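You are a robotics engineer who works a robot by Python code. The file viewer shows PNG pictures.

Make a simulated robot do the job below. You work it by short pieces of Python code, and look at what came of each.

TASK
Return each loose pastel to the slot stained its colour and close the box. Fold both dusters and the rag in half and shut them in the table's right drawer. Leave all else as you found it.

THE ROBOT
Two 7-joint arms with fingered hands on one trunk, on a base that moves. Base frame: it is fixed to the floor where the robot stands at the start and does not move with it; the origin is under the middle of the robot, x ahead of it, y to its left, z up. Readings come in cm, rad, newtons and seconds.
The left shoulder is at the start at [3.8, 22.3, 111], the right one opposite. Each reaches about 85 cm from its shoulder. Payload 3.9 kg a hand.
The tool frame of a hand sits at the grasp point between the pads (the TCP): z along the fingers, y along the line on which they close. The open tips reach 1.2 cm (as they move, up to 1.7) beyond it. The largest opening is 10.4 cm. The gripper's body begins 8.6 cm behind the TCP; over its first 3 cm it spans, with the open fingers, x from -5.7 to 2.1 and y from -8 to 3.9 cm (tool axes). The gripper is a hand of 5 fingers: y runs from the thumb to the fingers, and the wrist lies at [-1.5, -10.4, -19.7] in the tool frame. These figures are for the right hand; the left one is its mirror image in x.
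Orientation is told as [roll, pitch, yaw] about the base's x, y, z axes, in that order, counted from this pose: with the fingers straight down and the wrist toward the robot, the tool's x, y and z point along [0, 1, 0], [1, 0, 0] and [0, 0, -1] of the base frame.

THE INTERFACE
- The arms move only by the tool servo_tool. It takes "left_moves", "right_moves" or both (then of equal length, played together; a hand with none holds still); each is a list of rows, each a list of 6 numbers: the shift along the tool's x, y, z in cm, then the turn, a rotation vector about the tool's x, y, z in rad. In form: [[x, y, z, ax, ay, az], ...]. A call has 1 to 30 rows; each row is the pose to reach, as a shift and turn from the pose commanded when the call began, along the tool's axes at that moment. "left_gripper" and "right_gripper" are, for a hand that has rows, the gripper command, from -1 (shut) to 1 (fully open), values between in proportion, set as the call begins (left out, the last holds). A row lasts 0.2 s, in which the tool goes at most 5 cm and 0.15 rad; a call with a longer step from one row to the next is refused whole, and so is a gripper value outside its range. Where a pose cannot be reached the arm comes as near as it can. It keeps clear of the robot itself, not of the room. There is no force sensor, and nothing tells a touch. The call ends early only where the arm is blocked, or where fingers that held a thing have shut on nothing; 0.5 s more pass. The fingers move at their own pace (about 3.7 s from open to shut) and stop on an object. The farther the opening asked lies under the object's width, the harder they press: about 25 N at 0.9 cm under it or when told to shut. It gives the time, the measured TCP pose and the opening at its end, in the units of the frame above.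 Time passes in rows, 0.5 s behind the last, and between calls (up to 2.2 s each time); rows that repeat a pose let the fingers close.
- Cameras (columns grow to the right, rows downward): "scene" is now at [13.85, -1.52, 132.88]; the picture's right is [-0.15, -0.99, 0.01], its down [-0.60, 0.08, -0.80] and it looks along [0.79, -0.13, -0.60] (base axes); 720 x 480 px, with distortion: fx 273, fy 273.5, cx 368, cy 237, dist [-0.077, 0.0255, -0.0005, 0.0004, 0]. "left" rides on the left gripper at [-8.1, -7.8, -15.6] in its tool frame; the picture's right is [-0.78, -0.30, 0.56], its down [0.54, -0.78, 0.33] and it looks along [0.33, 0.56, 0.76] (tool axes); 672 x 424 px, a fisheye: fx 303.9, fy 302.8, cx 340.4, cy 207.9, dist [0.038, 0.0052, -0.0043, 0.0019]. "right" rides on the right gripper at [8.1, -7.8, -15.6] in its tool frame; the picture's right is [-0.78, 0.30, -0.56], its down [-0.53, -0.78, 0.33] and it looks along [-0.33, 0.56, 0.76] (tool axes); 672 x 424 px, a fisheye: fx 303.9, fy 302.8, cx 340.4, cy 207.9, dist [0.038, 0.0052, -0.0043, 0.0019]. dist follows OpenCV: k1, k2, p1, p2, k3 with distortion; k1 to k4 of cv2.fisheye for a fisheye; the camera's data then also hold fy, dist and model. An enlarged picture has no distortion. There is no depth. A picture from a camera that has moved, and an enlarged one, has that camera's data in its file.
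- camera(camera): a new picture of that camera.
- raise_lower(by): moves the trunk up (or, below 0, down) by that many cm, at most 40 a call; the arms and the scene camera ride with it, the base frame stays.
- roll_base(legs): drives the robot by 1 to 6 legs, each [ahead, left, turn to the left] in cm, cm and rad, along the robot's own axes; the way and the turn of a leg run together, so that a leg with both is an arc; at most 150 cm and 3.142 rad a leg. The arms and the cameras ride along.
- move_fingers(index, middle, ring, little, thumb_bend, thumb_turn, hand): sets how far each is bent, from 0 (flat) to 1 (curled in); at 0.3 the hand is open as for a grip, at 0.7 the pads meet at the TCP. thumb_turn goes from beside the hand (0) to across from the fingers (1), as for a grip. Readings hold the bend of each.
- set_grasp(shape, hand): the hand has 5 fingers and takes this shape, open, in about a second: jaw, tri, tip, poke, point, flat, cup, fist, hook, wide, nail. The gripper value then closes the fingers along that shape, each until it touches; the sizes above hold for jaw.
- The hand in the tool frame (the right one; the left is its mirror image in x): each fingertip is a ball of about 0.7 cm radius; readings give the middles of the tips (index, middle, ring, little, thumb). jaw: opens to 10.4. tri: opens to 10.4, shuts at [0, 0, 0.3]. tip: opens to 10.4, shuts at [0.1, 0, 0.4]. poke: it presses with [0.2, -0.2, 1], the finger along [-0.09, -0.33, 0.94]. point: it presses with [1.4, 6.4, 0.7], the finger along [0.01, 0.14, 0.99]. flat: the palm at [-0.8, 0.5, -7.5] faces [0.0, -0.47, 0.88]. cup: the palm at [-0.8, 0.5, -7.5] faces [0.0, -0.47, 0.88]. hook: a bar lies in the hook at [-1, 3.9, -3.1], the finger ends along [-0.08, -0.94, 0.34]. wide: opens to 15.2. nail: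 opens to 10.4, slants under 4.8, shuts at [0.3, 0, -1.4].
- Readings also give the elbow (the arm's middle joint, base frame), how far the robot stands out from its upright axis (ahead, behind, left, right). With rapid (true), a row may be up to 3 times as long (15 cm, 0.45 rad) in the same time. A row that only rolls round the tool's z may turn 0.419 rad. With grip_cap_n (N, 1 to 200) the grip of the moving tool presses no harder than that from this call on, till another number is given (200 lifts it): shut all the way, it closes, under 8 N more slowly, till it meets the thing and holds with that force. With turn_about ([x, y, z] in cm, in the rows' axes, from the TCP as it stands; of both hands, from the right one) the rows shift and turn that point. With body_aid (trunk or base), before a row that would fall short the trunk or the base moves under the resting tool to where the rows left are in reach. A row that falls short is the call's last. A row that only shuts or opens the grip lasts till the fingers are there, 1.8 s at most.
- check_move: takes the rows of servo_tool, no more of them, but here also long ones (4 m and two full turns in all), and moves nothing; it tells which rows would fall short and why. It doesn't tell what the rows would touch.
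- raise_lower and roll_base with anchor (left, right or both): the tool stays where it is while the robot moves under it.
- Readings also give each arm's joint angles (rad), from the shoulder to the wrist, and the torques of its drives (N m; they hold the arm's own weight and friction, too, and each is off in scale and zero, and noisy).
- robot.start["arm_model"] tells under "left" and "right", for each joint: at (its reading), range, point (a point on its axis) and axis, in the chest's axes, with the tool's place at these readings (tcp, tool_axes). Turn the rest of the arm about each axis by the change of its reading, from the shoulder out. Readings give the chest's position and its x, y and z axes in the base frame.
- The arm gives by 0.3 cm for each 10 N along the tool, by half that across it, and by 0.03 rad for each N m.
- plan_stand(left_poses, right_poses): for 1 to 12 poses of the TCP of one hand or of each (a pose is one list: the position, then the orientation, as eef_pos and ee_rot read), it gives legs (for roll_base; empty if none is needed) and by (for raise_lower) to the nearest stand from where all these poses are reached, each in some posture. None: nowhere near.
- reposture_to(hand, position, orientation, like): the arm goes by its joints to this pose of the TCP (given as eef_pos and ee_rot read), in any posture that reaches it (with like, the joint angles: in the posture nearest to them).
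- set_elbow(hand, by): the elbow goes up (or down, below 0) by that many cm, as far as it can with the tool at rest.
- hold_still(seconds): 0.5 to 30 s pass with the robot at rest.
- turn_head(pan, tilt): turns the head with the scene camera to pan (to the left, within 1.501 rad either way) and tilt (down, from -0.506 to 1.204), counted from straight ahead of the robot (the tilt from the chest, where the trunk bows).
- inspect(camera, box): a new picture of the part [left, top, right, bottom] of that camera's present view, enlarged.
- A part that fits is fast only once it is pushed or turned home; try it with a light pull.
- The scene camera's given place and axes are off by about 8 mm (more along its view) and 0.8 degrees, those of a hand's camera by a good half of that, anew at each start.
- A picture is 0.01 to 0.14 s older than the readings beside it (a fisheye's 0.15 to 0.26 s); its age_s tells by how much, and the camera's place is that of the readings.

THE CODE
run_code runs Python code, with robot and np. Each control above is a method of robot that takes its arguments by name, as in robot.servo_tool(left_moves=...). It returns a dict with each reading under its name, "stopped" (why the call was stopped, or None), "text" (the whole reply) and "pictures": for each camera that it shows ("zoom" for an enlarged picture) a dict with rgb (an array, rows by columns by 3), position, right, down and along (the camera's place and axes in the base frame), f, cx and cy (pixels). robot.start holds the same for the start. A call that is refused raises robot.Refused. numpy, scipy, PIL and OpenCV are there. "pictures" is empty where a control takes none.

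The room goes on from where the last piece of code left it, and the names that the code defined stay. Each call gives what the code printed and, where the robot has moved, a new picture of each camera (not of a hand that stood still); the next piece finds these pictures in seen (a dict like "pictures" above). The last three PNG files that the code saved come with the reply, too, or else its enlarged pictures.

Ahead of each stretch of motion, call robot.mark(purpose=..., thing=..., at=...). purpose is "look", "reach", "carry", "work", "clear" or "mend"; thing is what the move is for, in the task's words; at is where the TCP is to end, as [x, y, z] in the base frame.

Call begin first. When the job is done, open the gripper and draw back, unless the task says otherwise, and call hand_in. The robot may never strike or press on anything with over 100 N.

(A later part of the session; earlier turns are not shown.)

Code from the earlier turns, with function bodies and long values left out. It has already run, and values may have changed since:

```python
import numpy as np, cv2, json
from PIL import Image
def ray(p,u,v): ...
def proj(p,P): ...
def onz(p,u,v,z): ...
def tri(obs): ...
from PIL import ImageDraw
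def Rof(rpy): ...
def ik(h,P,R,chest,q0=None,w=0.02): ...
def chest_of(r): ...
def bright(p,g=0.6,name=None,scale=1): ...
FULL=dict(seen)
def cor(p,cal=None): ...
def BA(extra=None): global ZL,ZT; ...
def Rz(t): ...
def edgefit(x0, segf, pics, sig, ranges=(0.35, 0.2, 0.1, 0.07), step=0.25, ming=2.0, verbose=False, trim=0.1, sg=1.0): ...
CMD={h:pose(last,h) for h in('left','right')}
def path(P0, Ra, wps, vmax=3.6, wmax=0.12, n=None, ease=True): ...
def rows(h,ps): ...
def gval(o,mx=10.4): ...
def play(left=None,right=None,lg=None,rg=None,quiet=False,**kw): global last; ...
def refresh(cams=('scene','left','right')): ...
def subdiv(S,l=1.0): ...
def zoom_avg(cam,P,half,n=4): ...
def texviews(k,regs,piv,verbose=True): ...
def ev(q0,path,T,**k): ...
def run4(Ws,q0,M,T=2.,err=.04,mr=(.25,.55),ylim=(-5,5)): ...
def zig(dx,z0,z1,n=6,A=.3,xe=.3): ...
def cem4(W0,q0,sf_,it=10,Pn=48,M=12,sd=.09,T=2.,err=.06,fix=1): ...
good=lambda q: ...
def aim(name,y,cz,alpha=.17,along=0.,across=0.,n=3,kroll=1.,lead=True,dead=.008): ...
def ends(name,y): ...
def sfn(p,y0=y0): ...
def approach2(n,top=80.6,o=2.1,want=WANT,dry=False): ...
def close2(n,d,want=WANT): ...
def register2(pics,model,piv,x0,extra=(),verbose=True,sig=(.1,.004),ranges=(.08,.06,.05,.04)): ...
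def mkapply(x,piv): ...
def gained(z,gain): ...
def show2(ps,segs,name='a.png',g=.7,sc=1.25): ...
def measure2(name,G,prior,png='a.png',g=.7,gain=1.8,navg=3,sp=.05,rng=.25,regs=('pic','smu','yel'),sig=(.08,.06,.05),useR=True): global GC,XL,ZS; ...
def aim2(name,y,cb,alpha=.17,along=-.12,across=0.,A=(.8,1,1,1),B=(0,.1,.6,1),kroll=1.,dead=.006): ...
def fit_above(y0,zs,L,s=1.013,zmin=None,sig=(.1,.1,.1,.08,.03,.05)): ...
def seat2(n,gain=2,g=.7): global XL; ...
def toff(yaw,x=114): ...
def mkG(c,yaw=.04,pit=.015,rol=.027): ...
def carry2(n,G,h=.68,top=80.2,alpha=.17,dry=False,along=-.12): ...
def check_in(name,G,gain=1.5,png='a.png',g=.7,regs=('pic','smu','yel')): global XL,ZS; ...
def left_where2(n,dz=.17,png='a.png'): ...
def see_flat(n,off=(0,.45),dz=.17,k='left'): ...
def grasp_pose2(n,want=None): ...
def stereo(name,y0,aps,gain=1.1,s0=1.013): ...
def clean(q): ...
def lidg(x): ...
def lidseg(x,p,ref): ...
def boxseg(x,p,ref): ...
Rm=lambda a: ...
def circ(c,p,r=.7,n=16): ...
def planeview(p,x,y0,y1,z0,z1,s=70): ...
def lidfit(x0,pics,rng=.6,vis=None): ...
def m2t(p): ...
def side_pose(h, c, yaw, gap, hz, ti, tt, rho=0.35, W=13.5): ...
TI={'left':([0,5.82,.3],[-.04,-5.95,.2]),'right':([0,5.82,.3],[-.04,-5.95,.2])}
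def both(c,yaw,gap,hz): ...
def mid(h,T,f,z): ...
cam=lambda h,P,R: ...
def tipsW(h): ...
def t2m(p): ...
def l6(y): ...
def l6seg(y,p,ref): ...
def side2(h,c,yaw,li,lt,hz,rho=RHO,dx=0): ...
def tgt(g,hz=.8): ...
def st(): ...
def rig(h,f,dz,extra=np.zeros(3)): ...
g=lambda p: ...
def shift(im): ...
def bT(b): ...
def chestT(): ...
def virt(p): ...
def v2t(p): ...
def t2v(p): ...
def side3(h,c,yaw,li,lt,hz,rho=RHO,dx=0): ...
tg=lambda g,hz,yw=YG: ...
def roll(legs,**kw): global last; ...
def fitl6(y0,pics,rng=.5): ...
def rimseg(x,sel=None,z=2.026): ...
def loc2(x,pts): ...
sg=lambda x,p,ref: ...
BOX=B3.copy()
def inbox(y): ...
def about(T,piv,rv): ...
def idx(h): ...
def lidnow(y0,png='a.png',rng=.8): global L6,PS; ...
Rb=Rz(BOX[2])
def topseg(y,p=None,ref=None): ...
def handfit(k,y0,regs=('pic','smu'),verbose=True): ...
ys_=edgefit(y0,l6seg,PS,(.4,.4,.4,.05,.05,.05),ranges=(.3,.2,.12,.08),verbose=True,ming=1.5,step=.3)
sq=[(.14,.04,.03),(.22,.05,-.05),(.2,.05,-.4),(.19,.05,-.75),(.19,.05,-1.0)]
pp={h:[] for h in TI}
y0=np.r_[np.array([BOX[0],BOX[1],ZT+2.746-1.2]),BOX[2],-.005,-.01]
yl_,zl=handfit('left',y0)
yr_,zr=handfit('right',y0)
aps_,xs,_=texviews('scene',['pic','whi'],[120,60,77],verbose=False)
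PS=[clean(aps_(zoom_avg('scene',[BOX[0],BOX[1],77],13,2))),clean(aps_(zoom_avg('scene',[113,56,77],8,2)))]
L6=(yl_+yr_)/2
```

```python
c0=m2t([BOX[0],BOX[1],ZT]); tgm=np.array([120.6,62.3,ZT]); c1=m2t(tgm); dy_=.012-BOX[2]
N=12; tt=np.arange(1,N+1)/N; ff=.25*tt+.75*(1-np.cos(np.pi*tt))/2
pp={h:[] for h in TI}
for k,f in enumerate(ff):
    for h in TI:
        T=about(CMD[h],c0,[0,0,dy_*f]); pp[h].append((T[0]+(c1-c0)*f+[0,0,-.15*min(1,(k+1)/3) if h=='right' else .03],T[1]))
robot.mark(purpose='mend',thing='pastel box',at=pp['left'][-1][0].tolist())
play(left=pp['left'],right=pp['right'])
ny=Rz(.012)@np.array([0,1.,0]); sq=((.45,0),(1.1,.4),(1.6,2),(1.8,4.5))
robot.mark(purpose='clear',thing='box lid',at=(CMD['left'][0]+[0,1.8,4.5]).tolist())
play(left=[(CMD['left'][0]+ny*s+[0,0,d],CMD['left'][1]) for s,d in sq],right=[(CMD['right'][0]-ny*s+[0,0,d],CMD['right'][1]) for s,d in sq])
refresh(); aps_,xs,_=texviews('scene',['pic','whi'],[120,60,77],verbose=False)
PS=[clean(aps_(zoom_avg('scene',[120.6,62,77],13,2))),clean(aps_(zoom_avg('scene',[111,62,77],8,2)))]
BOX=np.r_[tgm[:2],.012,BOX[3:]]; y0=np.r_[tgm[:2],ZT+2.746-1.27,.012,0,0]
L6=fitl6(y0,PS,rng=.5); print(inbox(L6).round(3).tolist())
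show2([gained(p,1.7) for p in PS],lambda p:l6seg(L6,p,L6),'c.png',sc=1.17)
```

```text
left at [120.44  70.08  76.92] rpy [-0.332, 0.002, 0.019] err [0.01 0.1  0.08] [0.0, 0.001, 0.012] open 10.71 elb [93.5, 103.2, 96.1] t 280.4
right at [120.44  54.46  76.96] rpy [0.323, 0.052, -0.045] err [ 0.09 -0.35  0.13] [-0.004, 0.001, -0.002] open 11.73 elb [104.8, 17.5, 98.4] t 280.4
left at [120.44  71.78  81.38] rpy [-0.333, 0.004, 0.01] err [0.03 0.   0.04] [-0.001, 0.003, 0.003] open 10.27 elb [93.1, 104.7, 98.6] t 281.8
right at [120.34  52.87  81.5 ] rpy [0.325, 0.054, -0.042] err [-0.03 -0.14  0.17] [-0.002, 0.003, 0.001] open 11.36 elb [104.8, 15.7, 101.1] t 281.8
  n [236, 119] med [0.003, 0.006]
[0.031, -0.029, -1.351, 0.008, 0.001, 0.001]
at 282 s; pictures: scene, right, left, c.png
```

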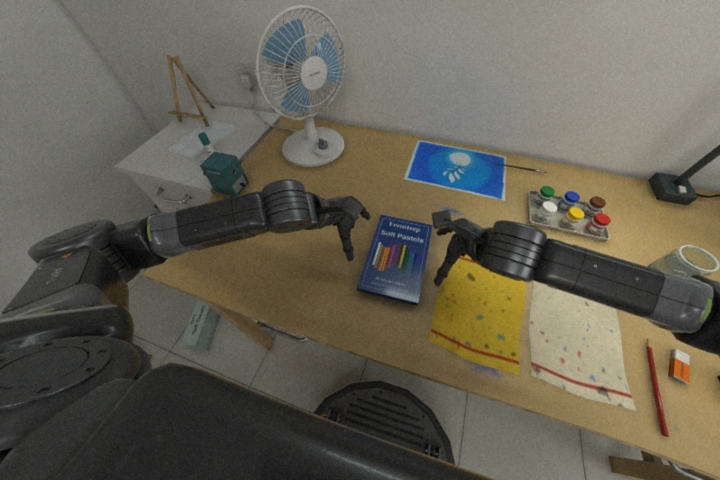

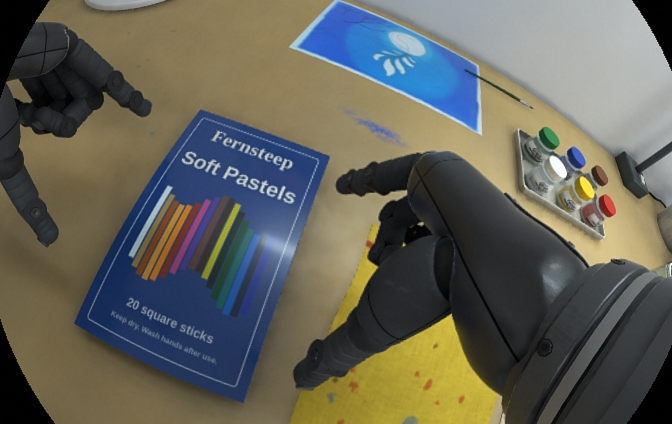

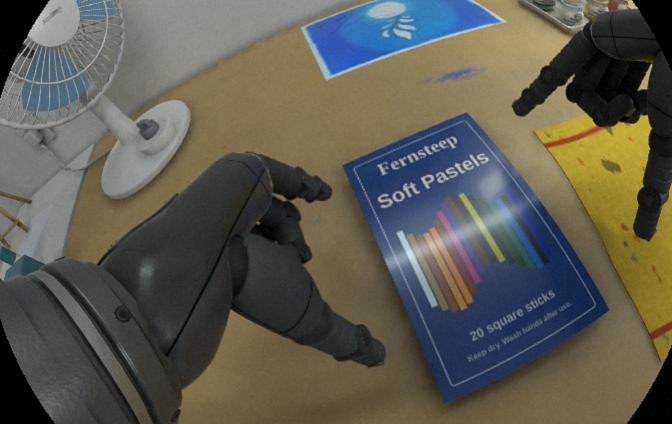

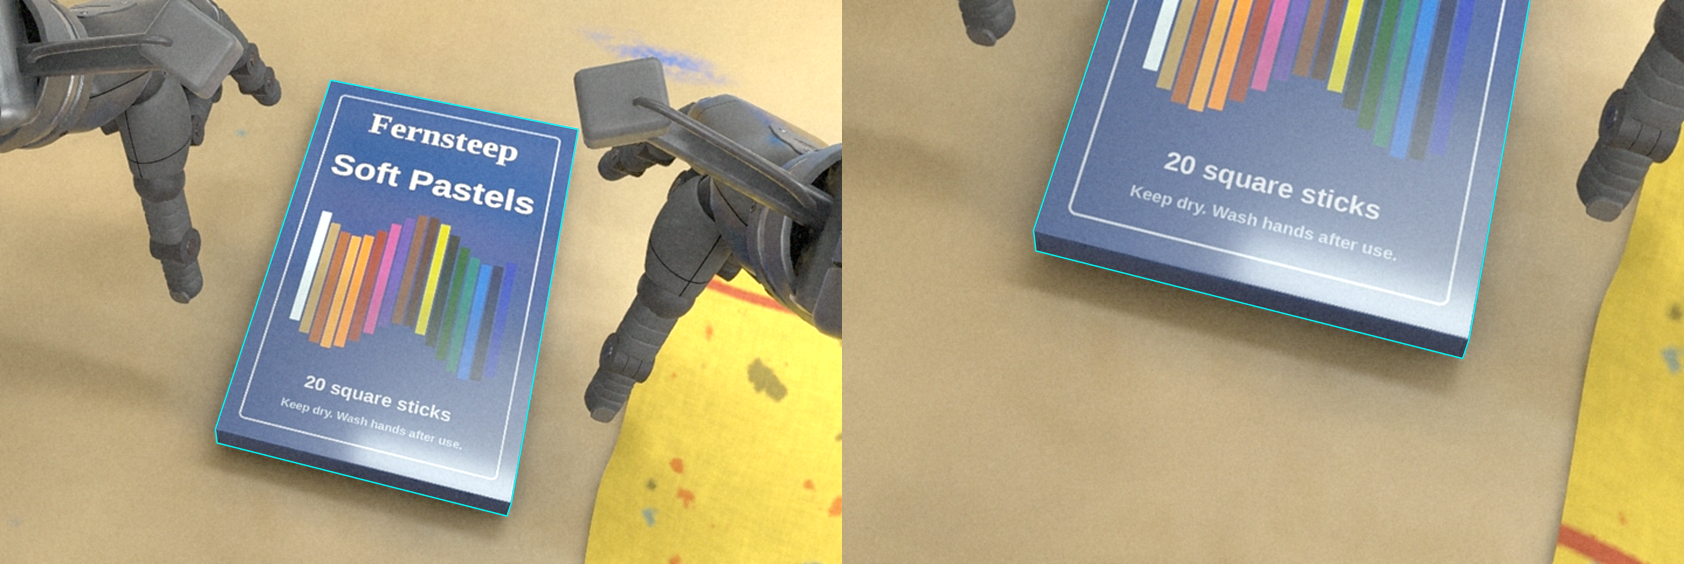

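```python
p0=dict(robot.start['pictures']['scene']); p0['cam']='scene'; print([k for k in p0 if k!='rgb'])
Image.fromarray(cv2.resize(bright(p0,.75),None,fx=2.3,fy=2.3,interpolation=cv2.INTER_CUBIC)).save('a.png')
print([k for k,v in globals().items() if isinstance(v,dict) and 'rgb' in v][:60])
```

```text
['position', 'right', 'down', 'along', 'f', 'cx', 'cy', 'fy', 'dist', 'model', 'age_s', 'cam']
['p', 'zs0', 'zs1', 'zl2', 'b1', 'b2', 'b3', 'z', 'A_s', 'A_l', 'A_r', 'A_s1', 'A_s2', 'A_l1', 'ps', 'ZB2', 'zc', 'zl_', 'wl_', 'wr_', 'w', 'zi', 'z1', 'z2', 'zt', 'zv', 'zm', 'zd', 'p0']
at 282 s; pictures: a.png
```

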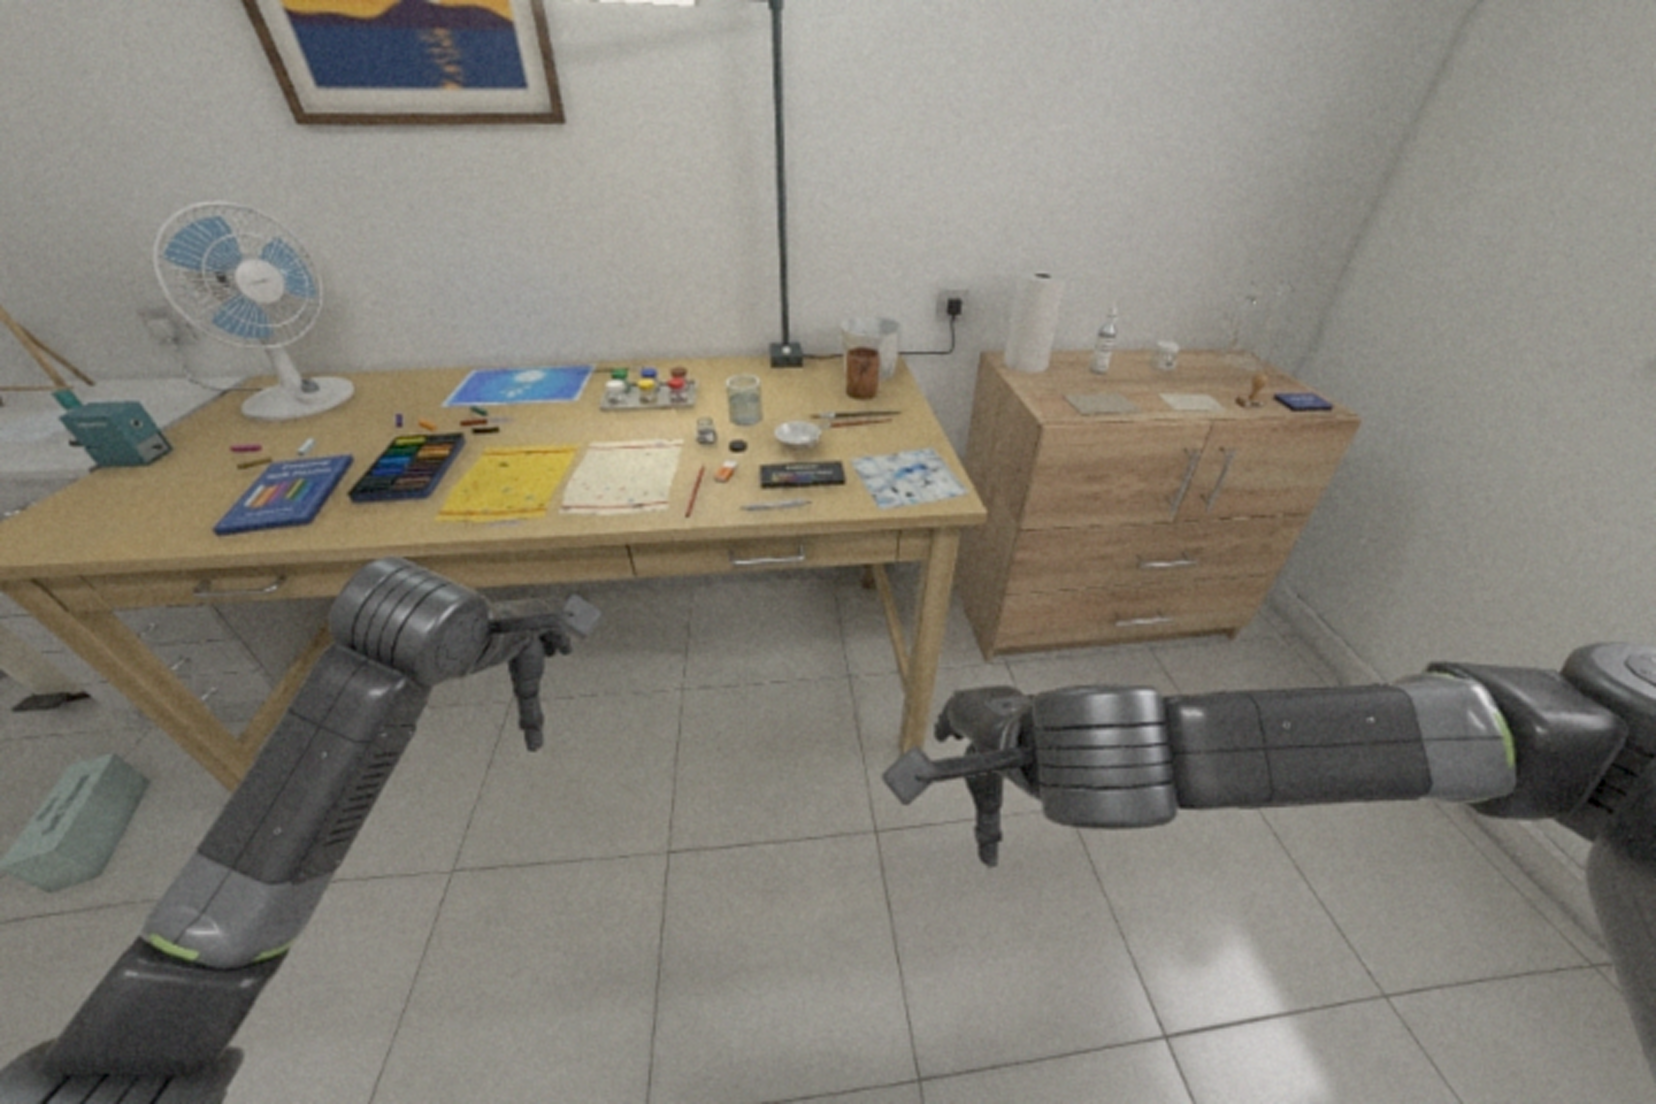

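```python
robot.mark(purpose='reach',thing='right drawer',at=[97.5,-1.6,66.5])
roll([[-28.5,-42.,-.03]])
last=robot.turn_head(pan=-.1,tilt=.72)
refresh(); print(last['chest axes'])
z=zoom_avg('scene',[99,-1.6,67],9,3); z2=zoom_avg('scene',[99,-1.6,67],26,2)
Image.fromarray(np.hstack([bright(z,.7),bright(z2,.7)])).save('a.png')
```

```text
left [91.38 27.7  81.33] err [ 0.04 -0.02 -0.01]
right [90.6   8.84 81.45] err [-0.04 -0.12  0.12]
base [45.52, 12.81, -0.036] chest [45.57, 13.13, 111.39] t 285.0 None
[[0.9945, -0.0411, -0.0959], [0.0412, 0.9991, -0.0007], [0.0959, -0.0033, 0.9954]]
at 286 s; pictures: scene, right, left, a.png
```

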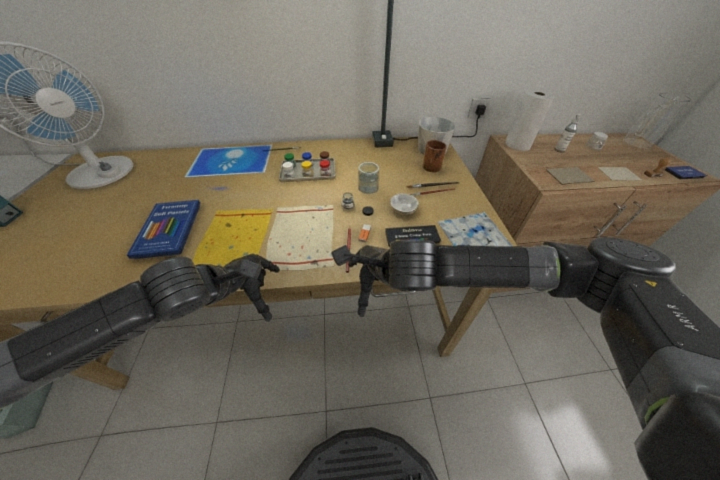

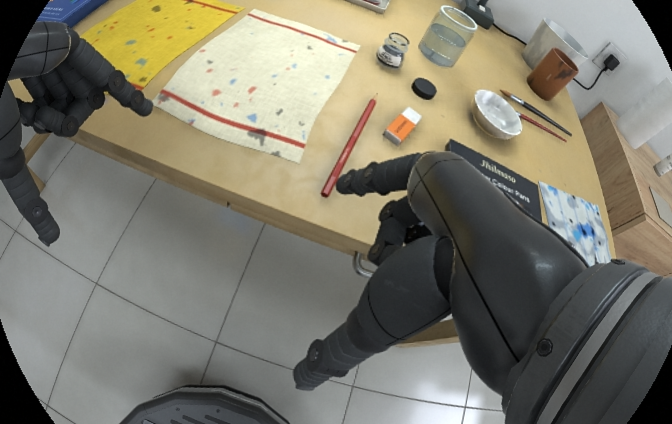

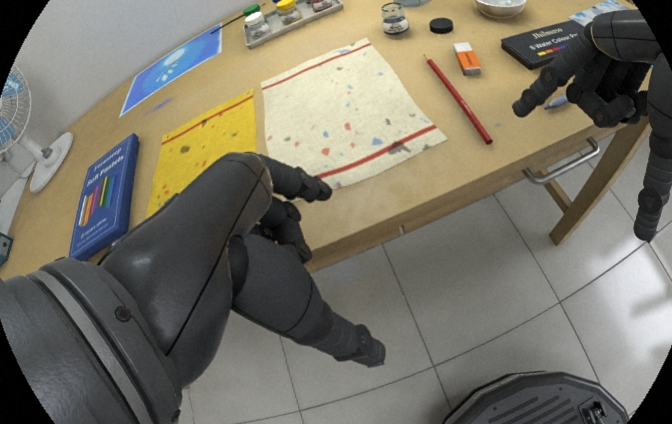

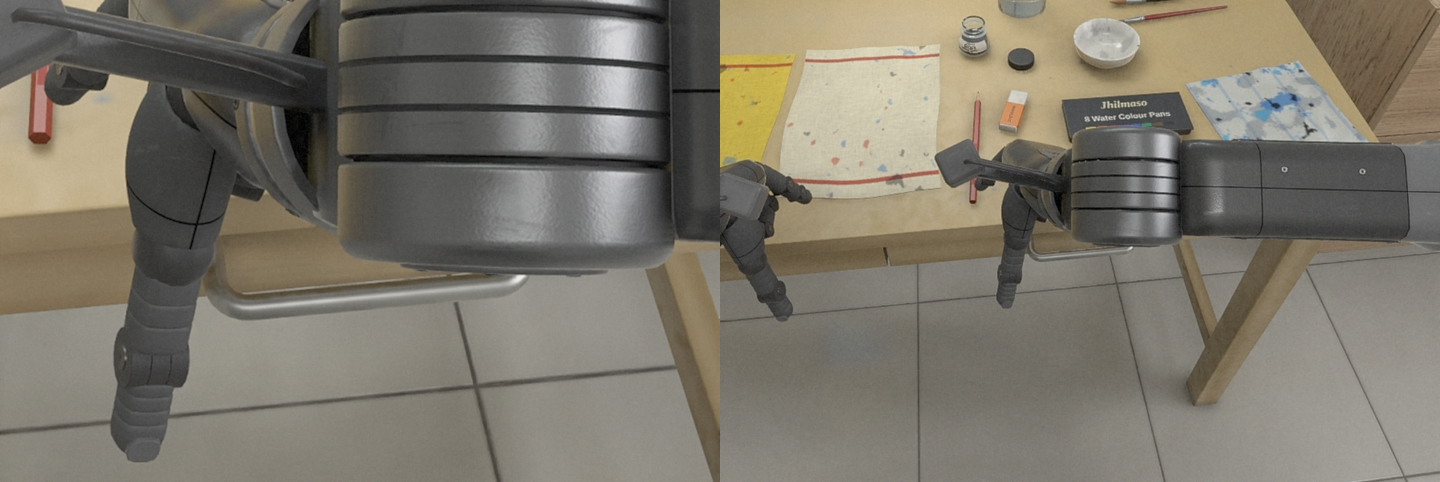

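```python
zl=clean(cor(zoom_avg('left',[98,-1.6,67],9,3))); zs_=clean(cor(z)); zr=clean(cor(zoom_avg('right',[98,3,67],4,3)))
zl2=clean(cor(zoom_avg('left',[99,21.7,67],6,3)))
def grid(p,g=.7,gain=1.3,step=50):
    im=Image.fromarray(bright(gained(p,gain),g)); d=ImageDraw.Draw(im,'RGBA')
    for u in range(0,im.size[0],step): d.line([(u,0),(u,im.size[1])],fill=(0,255,255,50)); d.text((u+2,2),str(u),fill=(255,0,0))
    for v in range(step,im.size[1],step): d.line([(0,v),(im.size[0],v)],fill=(0,255,255,50)); d.text((2,v+2),str(v),fill=(255,0,0))
    return np.array(im)
def hs(ims,name):
    H=max(i.shape[0] for i in ims); Image.fromarray(np.hstack([np.pad(i,((0,H-i.shape[0]),(0,0),(0,0))) for i in ims])).save(name)
hs([grid(zl),grid(zs_)],'a.png'); hs([grid(zr),grid(zl2)],'b.png')
```

```text
at 286 s; pictures: a.png, b.png
```

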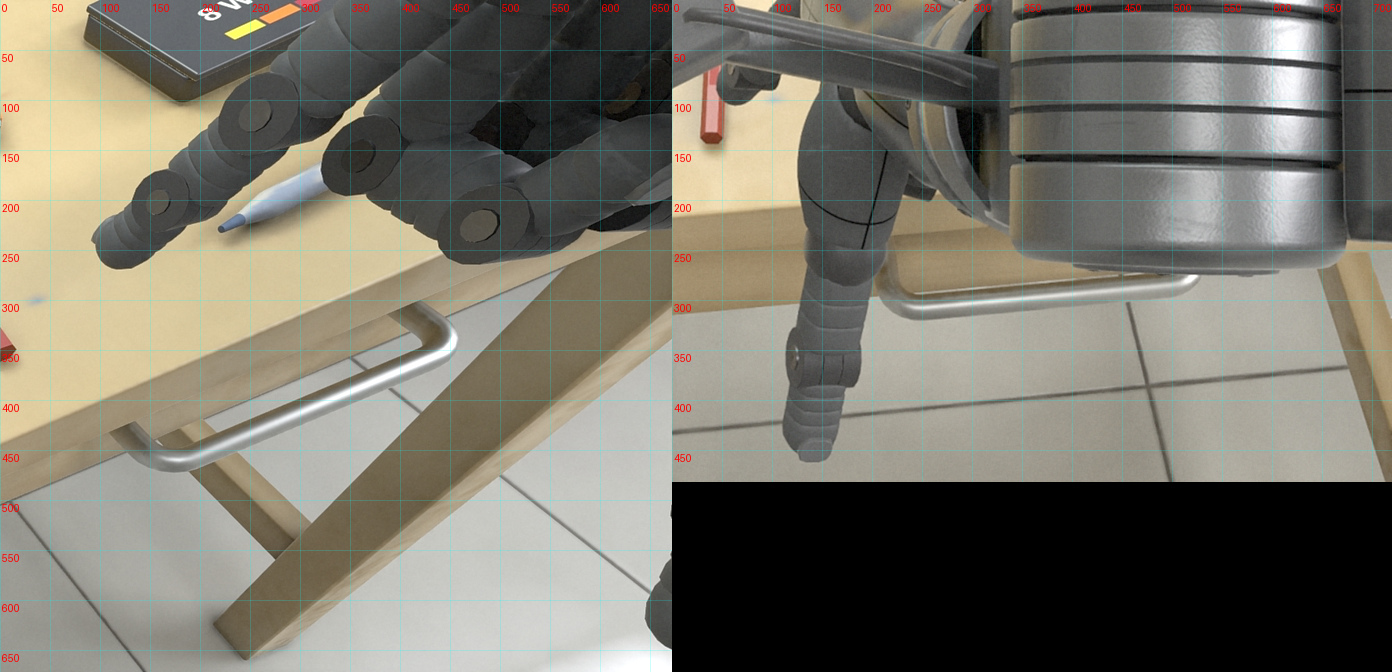

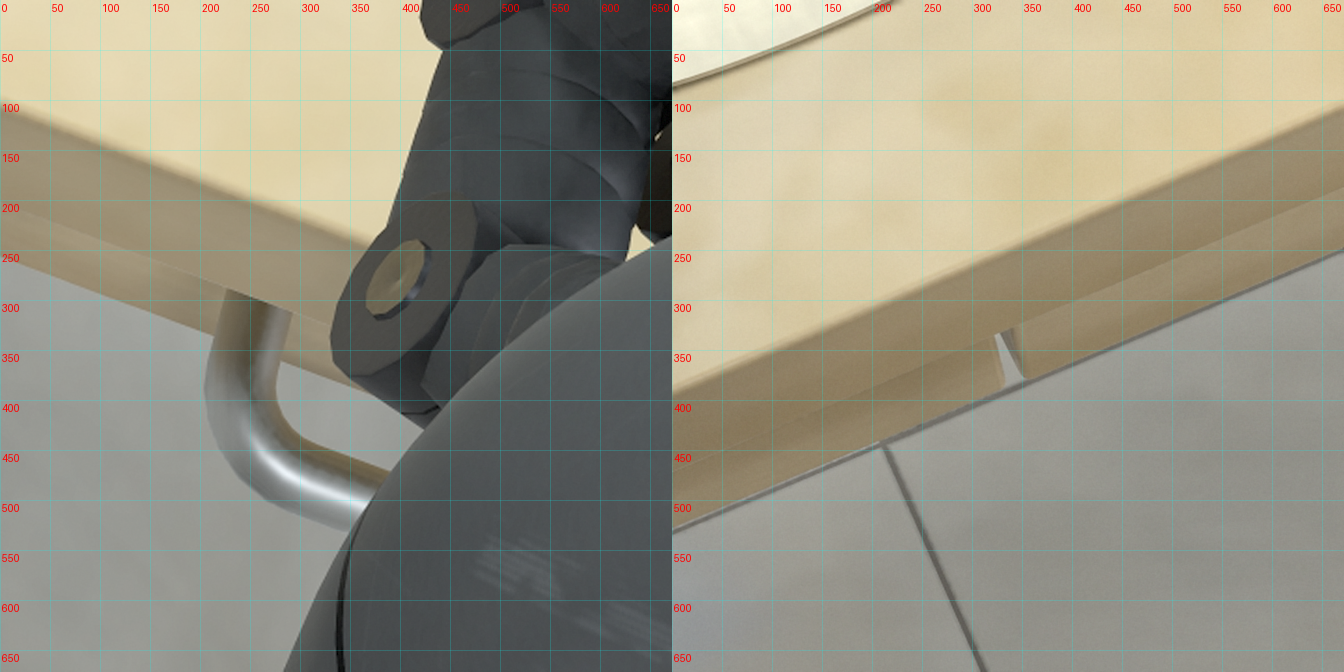

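```python
HL,e1=tri([(zl,162,467),(zs_,224,308),(zr,227,443)]); HR,e2=tri([(zl,456,349),(zs_,522,283)]); print(HL,e1,HR,e2)
z3=clean(cor(zoom_avg('scene',[99,21.7,67],6,3))); z4=clean(cor(zoom_avg('right',[99,21.7,67],6,3)))
hs([grid(z3),grid(z4)],'a.png')
print('edge top',onz(zl2,0,390,75.28),onz(zl2,670,108,75.28),onz(zr,0,103,75.28),onz(zs_,0,215,75.28))
print('bar dia',np.linalg.norm(onz(zr,205,385,HL[2])-onz(zr,276,390,HL[2])))
```

```text
[95.81  4.18 67.49] [0.19, 0.24, 0.31] [95.15 -7.39 67.79] [0.15, 0.15]
edge top [96.   26.76 75.28] [95.68 16.59 75.28] [95.83  9.6  75.28] [95.89 12.01 75.28]
bar dia 1.0221671932035699
at 286 s; pictures: a.png
```

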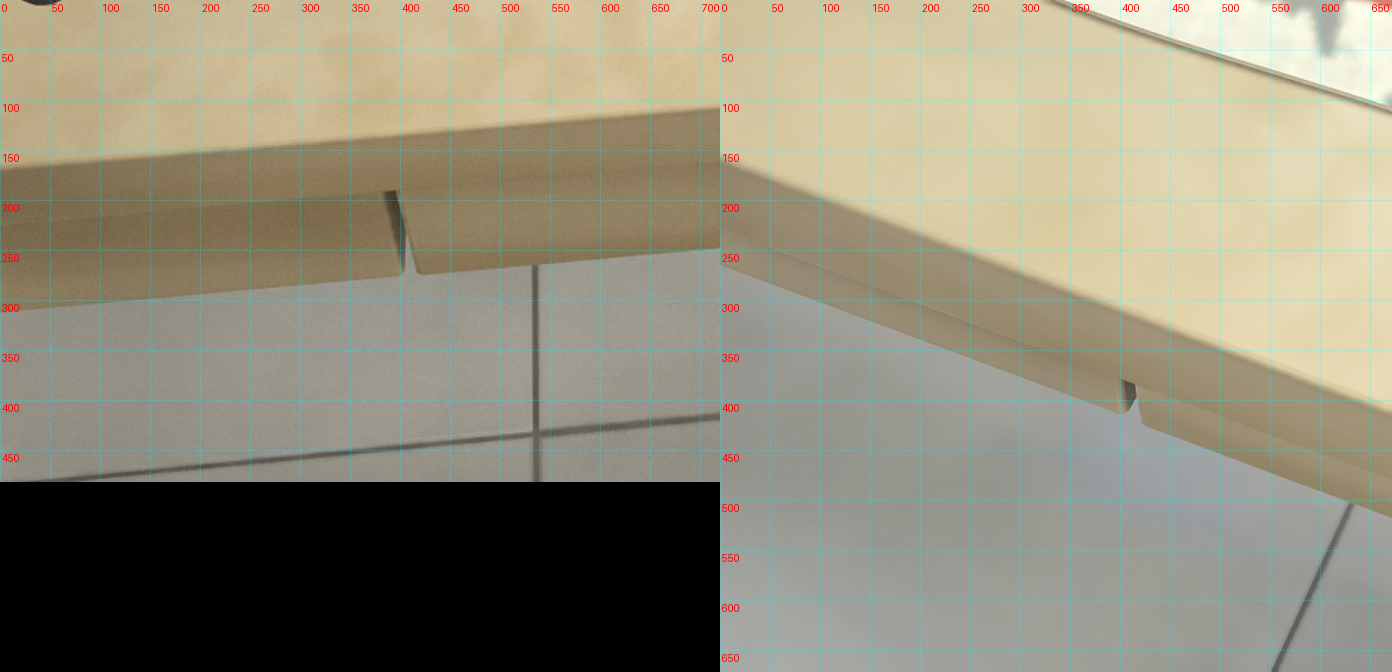

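```python
DC,e=tri([(zl2,352,378),(z3,418,273),(z4,423,424)]); print(DC,e)
def onx(p,u,v,x): d=ray(p,u,v); return p['position']+d*(x-p['position'][0])/d[0]
et=onz(z3,390,136,75.28); print('edge',et,'under',onx(z3,390,190,et[0]),onx(zl2,328,332,95.85))
TY=-.036; ux=Rz(TY)@np.array([1.,0,0]); uy=Rz(TY)@np.array([0,1.,0]); HC=(HL+HR)/2
print('bar',HC,'front - bar',(DC-HC)@ux,'edge - bar',(et-HC)@ux)
def Rpitch(th,yaw=TY): return Rz(yaw)@Rof([0,-th,0])
for th in(1.1,1.3,1.45):
    R=Rpitch(th); print(th,R[:,2].round(2),'wrist',HC+R@np.array([-1.5,-10.4,-19.7]),'cam',HC+R@np.array([8.1,-7.8,-15.6]))
    ps=path(*CMD['right'],[(HC-ux*8+[0,0,1],R)],n=10)+[(HC-ux*d,R) for d in(4,0,8,16,22,28)]
    print(robot.check_move(right_moves=rows('right',ps))['text'])
    for d in(0,20,28): q,e,el=ik('right',HC-ux*d,R,chest_of(last),last['right_joint angles']); print('   ',d,q.round(2),e,el)
```

```text
[99.35 20.83 63.49] [0.16, 0.22, 0.16]
edge [96.01 19.77 75.28] under [96.01 20.08 72.98] [95.85 21.98 72.9 ]
bar [95.48 -1.61 67.64] front - bar 3.05755818718869 edge - bar -0.2371382669811408
1.1 [ 0.89 -0.03 -0.45] wrist [73.16 -2.3  67.31] cam [78.34  7.12 67.77]
every row is in reach
right fingertips at the last pose, as now bent (base frame): [[70.3, 0.6, 72.9], [63.0, -1.6, 69.8], [62.0, -3.2, 69.8], [61.3, -4.3, 70.0], [63.9, -0.9, 61.8]]
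    0 [ 1.    0.38 -2.24  1.4  -0.84 -1.73  2.42] 0.0 [ 71.66 -21.02  91.09]
    20 [ 0.58  0.54 -2.1   1.69 -1.34 -1.96  2.1 ] 0.0 [ 60.31 -25.17  84.91]
    28 [ 0.31  0.58 -1.98  1.7  -1.59 -1.96  2.02] 0.0 [ 53.06 -25.89  83.13]
1.3 [ 0.96 -0.03 -0.27] wrist [73.67 -2.32 62.89] cam [78.66  7.1  64.3 ]
every row is in reach
right fingertips at the last pose, as now bent (base frame): [[69.2, 0.6, 73.4], [62.7, -1.6, 68.9], [61.8, -3.1, 68.7], [61.0, -4.3, 68.8], [65.1, -1.0, 61.2]]
    0 [ 0.96  0.25 -2.36  1.16 -0.85 -1.89  2.55] 0.0 [ 71.54 -17.2   89.18]
    20 [ 0.44  0.5  -1.95  1.49 -1.57 -1.96  2.16] 0.0 [ 57.14 -23.96  83.03]
    28 [ 0.19  0.53 -1.81  1.49 -1.8  -1.96  2.11] 0.0 [ 50.   -24.43  81.98]
1.45 [ 0.99 -0.04 -0.12] wrist [74.63 -2.36 59.69] cam [79.35  7.08 61.78]
every row is in reach
right fingertips at the last pose, as now bent (base frame): [[68.4, 0.6, 73.6], [62.6, -1.6, 68.2], [61.7, -3.1, 67.9], [61.0, -4.3, 67.9], [66.2, -1.0, 61.0]]
    0 [ 0.88  0.17 -2.37  0.93 -0.87 -1.96  2.64] 0.0 [ 70.09 -14.58  87.02]
    20 [ 0.34  0.46 -1.79  1.31 -1.75 -1.96  2.23] 0.0 [ 54.65 -22.48  81.66]
    28 [ 0.08  0.48 -1.62  1.33 -1.99 -1.96  2.2 ] 0.0 [ 47.44 -22.72  81.13]
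at 286 s; pictures: scene
```

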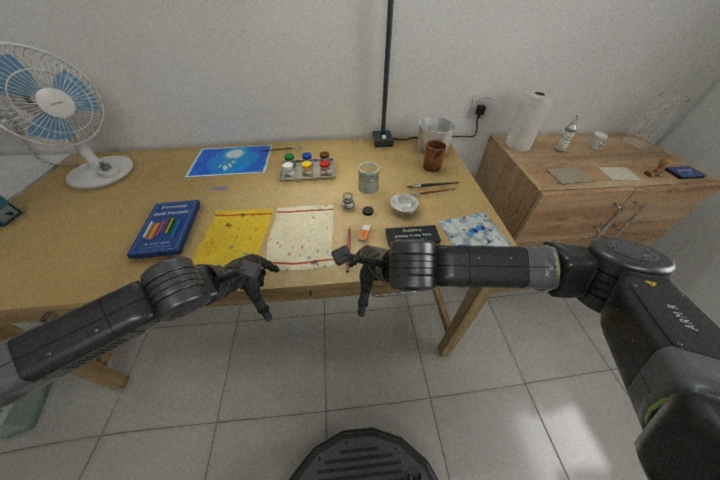

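```python
R14=Rpitch(1.4); GP=HC+uy*1.3+R14[:,2]*.7
wps=[(np.array([86.5,6.0,79.5]),Rz(TY)@Rof([.2,-.4,0])),(np.array([85.0,1.0,71.5]),Rz(TY)@Rof([.04,-1.1,0])),(GP-ux*6+[0,0,.3],R14)]
ps=path(*CMD['right'],wps,3.4,.13)+[(GP-ux*d,R14) for d in(3.8,1.8,.5,0)]
print(len(ps),robot.check_move(right_moves=rows('right',ps))['text'])
robot.mark(purpose='reach',thing='right drawer',at=GP.tolist())
last=robot.set_grasp(shape='jaw',hand='right')
play(right=ps,rg=gval(2.8)); print(last['right_fingertips'],last['right_joint angles'])
refresh(); a=clean(cor(zoom_avg('right',HC,5,2))); b=clean(cor(zoom_avg('left',HC,7,2)))
show2([gained(a,1.4),gained(b,1.4)],[(HL,HR)],sc=1.2)
```

```text
22 every row is in reach
right fingertips at the last pose, as now bent (base frame): [[97.4, 1.0, 73.3], [91.3, -1.2, 68.2], [90.4, -2.8, 67.9], [89.7, -4.0, 67.9], [94.5, -0.7, 60.8]]
right at [95.96 -0.55 67.63] rpy [-0.031, -1.396, -0.002] err [-0.25 -0.22  0.11] [-0.005, 0.004, 0.003] open 2.79 elb [64.5, -18.3, 83.9] t 292.0
[[0.58, 2.12, 0.37], [-1.09, 2.18, 0.41], [-2.79, 2.19, 0.01], [-4.24, 2.41, -1.2], [-0.01, -1.99, 0.34]] [0.649, 0.312, -1.74, 1.0, -1.433, -1.644, 2.464]
at 292 s; pictures: scene, right, a.png
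```

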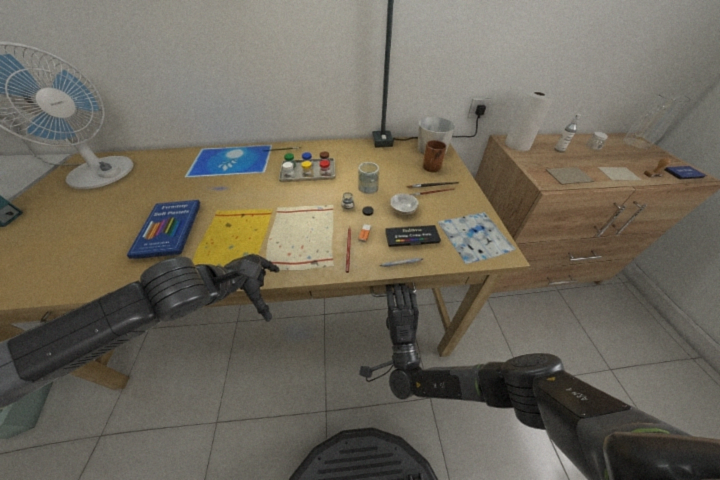

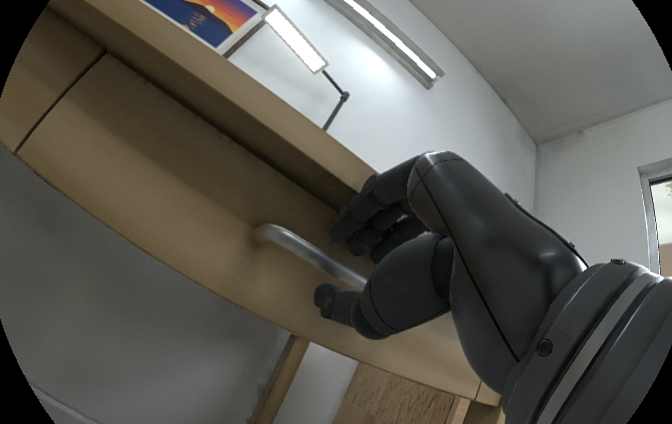

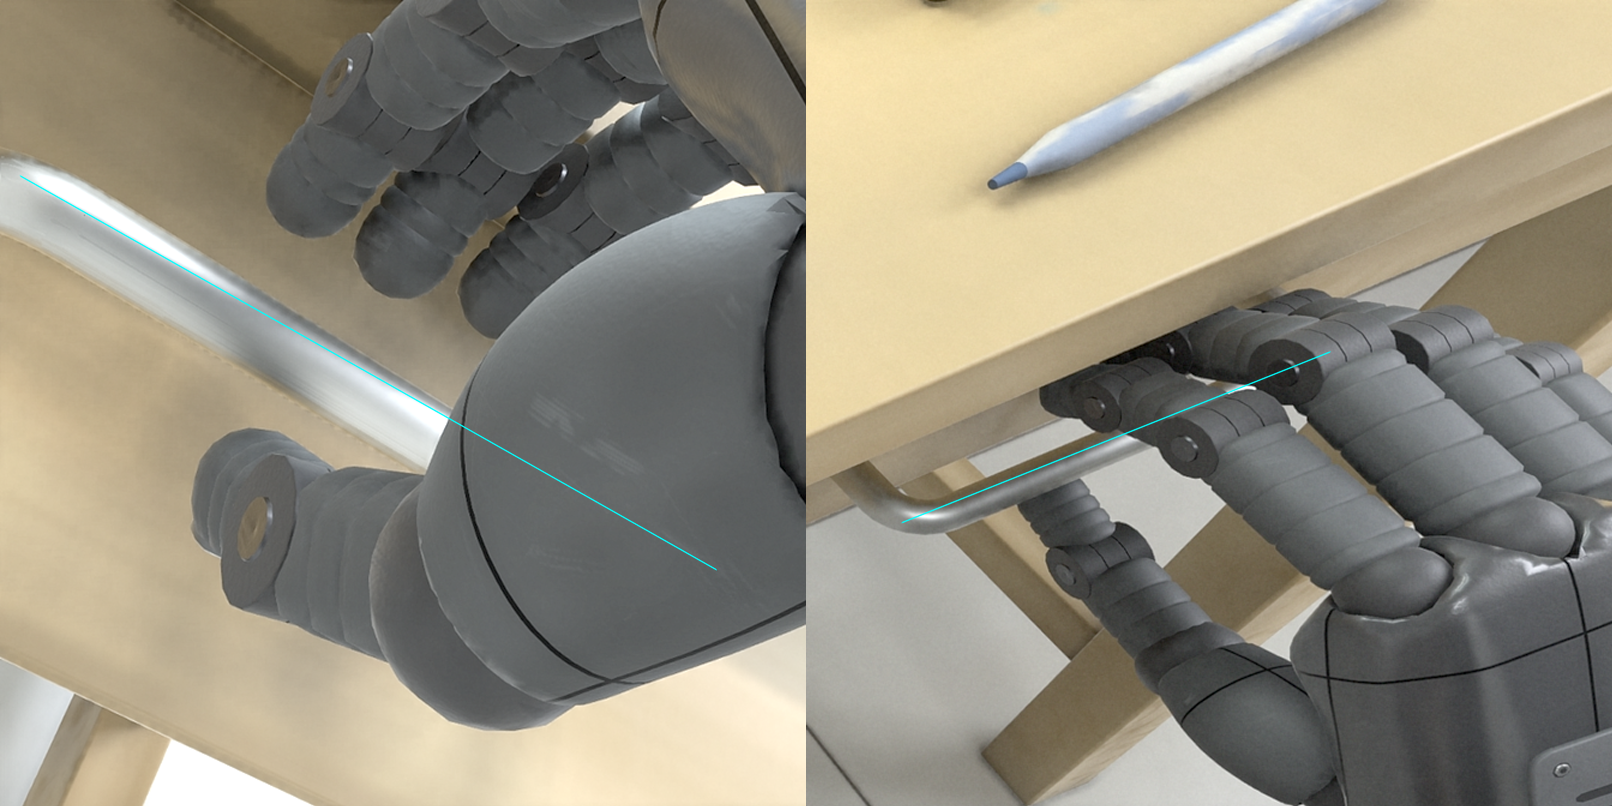

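```python
refresh(); CLO={k:clean(cor(zoom_avg('scene',c,hf,3))) for k,c,hf in(('rag',(108,-28,75.3),13),('white',(115,23,75.3),16),('yellow',(115,43,75.3),16),('cab1',(140,-84,72),10),('cab2',(140,-108,72),10))}
P,R=CMD['right']; play(right=[(P+ux*.35+[0,0,-.3],R)])
P,R=CMD['right']; play(right=[(P,R)],rg=-1,grip_cap_n=20); print(last['right_fingertips'],last['right_opening'])
BARt=R.T@(HC+[0,0,-.2]-P); BARt[0]=0; print(BARt); bar0=P+R@BARt
def pullpose(d):
    th=1.4-.55*np.clip((d-3.5)/16,0,1); Rr=Rpitch(th); return (bar0-ux*d-Rr@BARt,Rr)
robot.mark(purpose='work',thing='right drawer',at=pullpose(28)[0].tolist())
play(right=[pullpose(d) for d in(.5,1.5,3,5,7.3,9.7,12.1,14.5,16.7,18.5,19.6,20)]); print(last['right_fingertips'],last['right_opening'],last['right_joint torques'])
```

```text
right at [96.35 -0.5  67.4 ] rpy [-0.024, -1.398, -0.009] err [-0.21 -0.15  0.18] [-0.004, 0.002, 0.003] open 2.82 elb [64.6, -17.8, 83.8] t 292.6
right at [96.51 -0.57 67.26] rpy [-0.085, -1.395, 0.049] err [-0.05 -0.22  0.04] [-0.015, 0.005, 0.001] open 0.0 elb [64.7, -17.9, 83.8] t 294.8
[[0.54, 0.3, 0.33], [-1.07, 0.02, 0.17], [-2.78, 0.36, -0.05], [-4.29, 0.61, -1.19], [0.01, -0.8, 0.16]] 0.0
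[ 0.    0.04 -1.06]
right at [76.7  -0.05 66.86] rpy [-0.037, -0.857, -0.011] err [ 0.39 -0.43  0.15] [-0.024, -0.006, -0.003] open 0.0 elb [57.2, -27.8, 85.3] t 297.6
[[0.52, 0.36, 0.24], [-1.15, 0.24, 0.31], [-2.77, 0.5, 0.09], [-4.28, 0.5, -1.19], [0.0, -0.79, 0.29]] 0.0 [0.36, 1.47, -0.57, 6.52, -1.2, -0.64, 0.48]
at 298 s; pictures: scene, right, 2130_zoom.png, 2131_zoom.png, 2132_zoom.png
```

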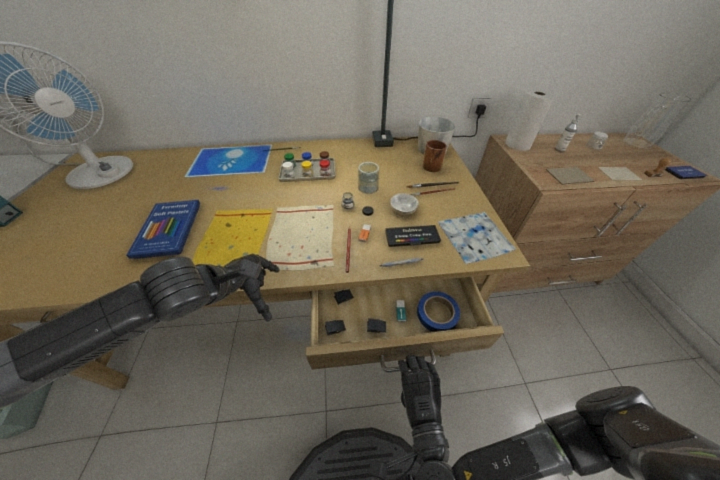

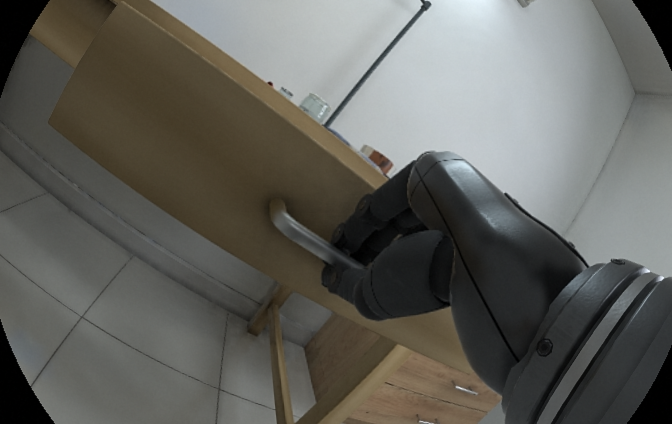

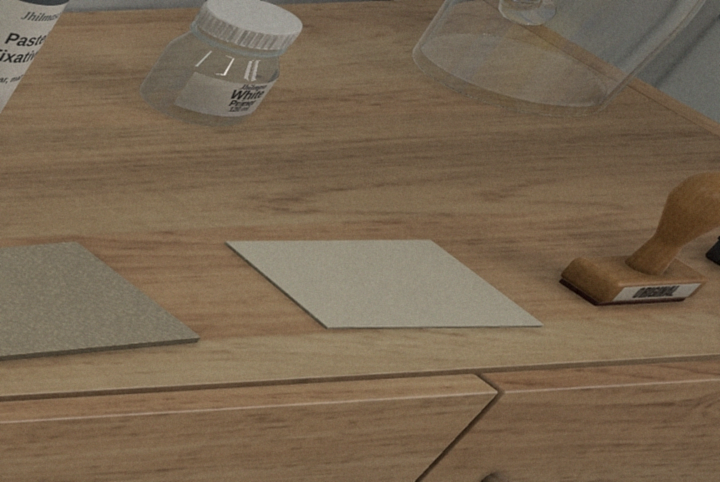

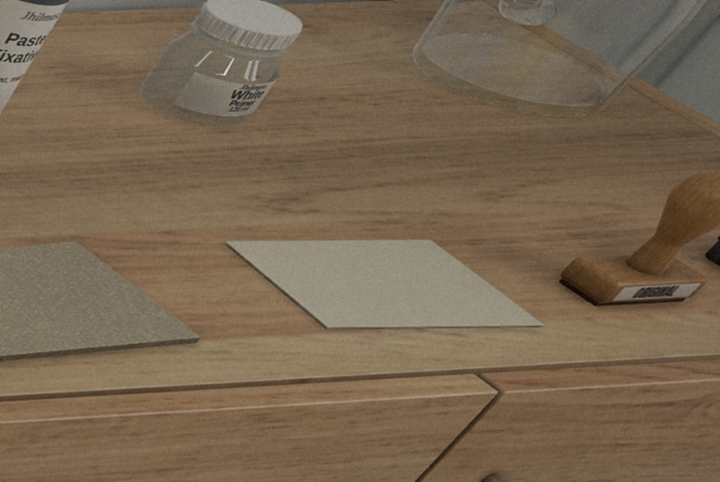

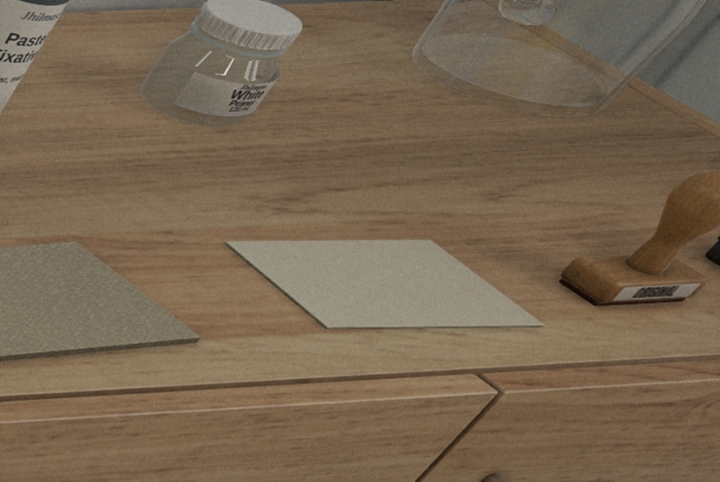

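```python
refresh(); zd=clean(cor(zoom_avg('scene',[92,-1.5,66],19,3)))
Image.fromarray(cv2.resize(grid(zd,gain=1.5),None,fx=2.2,fy=2.2,interpolation=cv2.INTER_CUBIC)).save('a.png')
zq=clean(cor(zoom_avg('left',[90,3,66],14,2))); hs([grid(zq,gain=1.4)],'b.png')
```

```text
at 298 s; pictures: a.png, b.png
```

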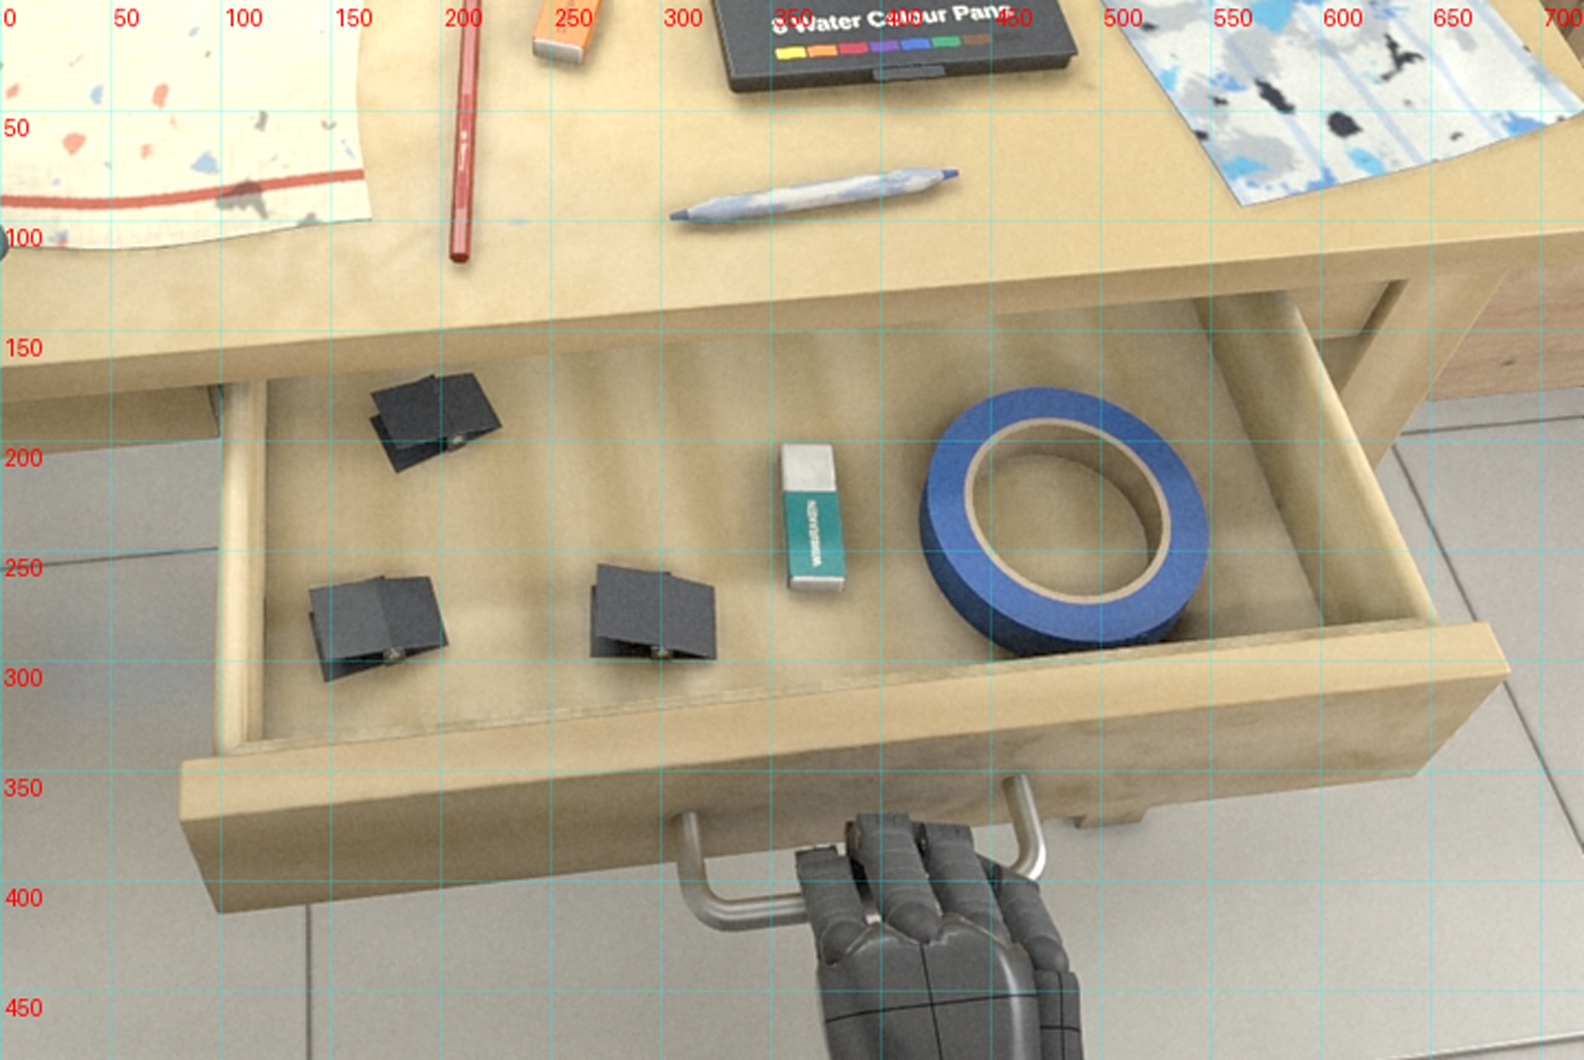

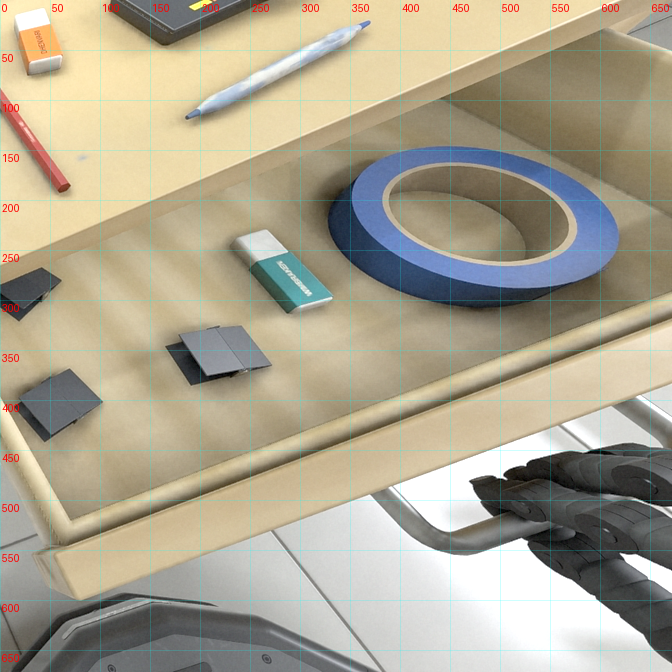

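```python
import inspect as _insp
refresh()
from PIL import Image
for k in FULL:
    Image.fromarray(FULL[k]['rgb']).save(f'f_{k}.png')
print(bar0, ux, uy, BARt)
```

```text
[95.52 -0.31 67.44] [ 1.   -0.04  0.  ] [0.04 1.   0.  ] [ 0.    0.04 -1.06]
at 298 s; pictures: f_scene.png, f_right.png, f_left.png
```

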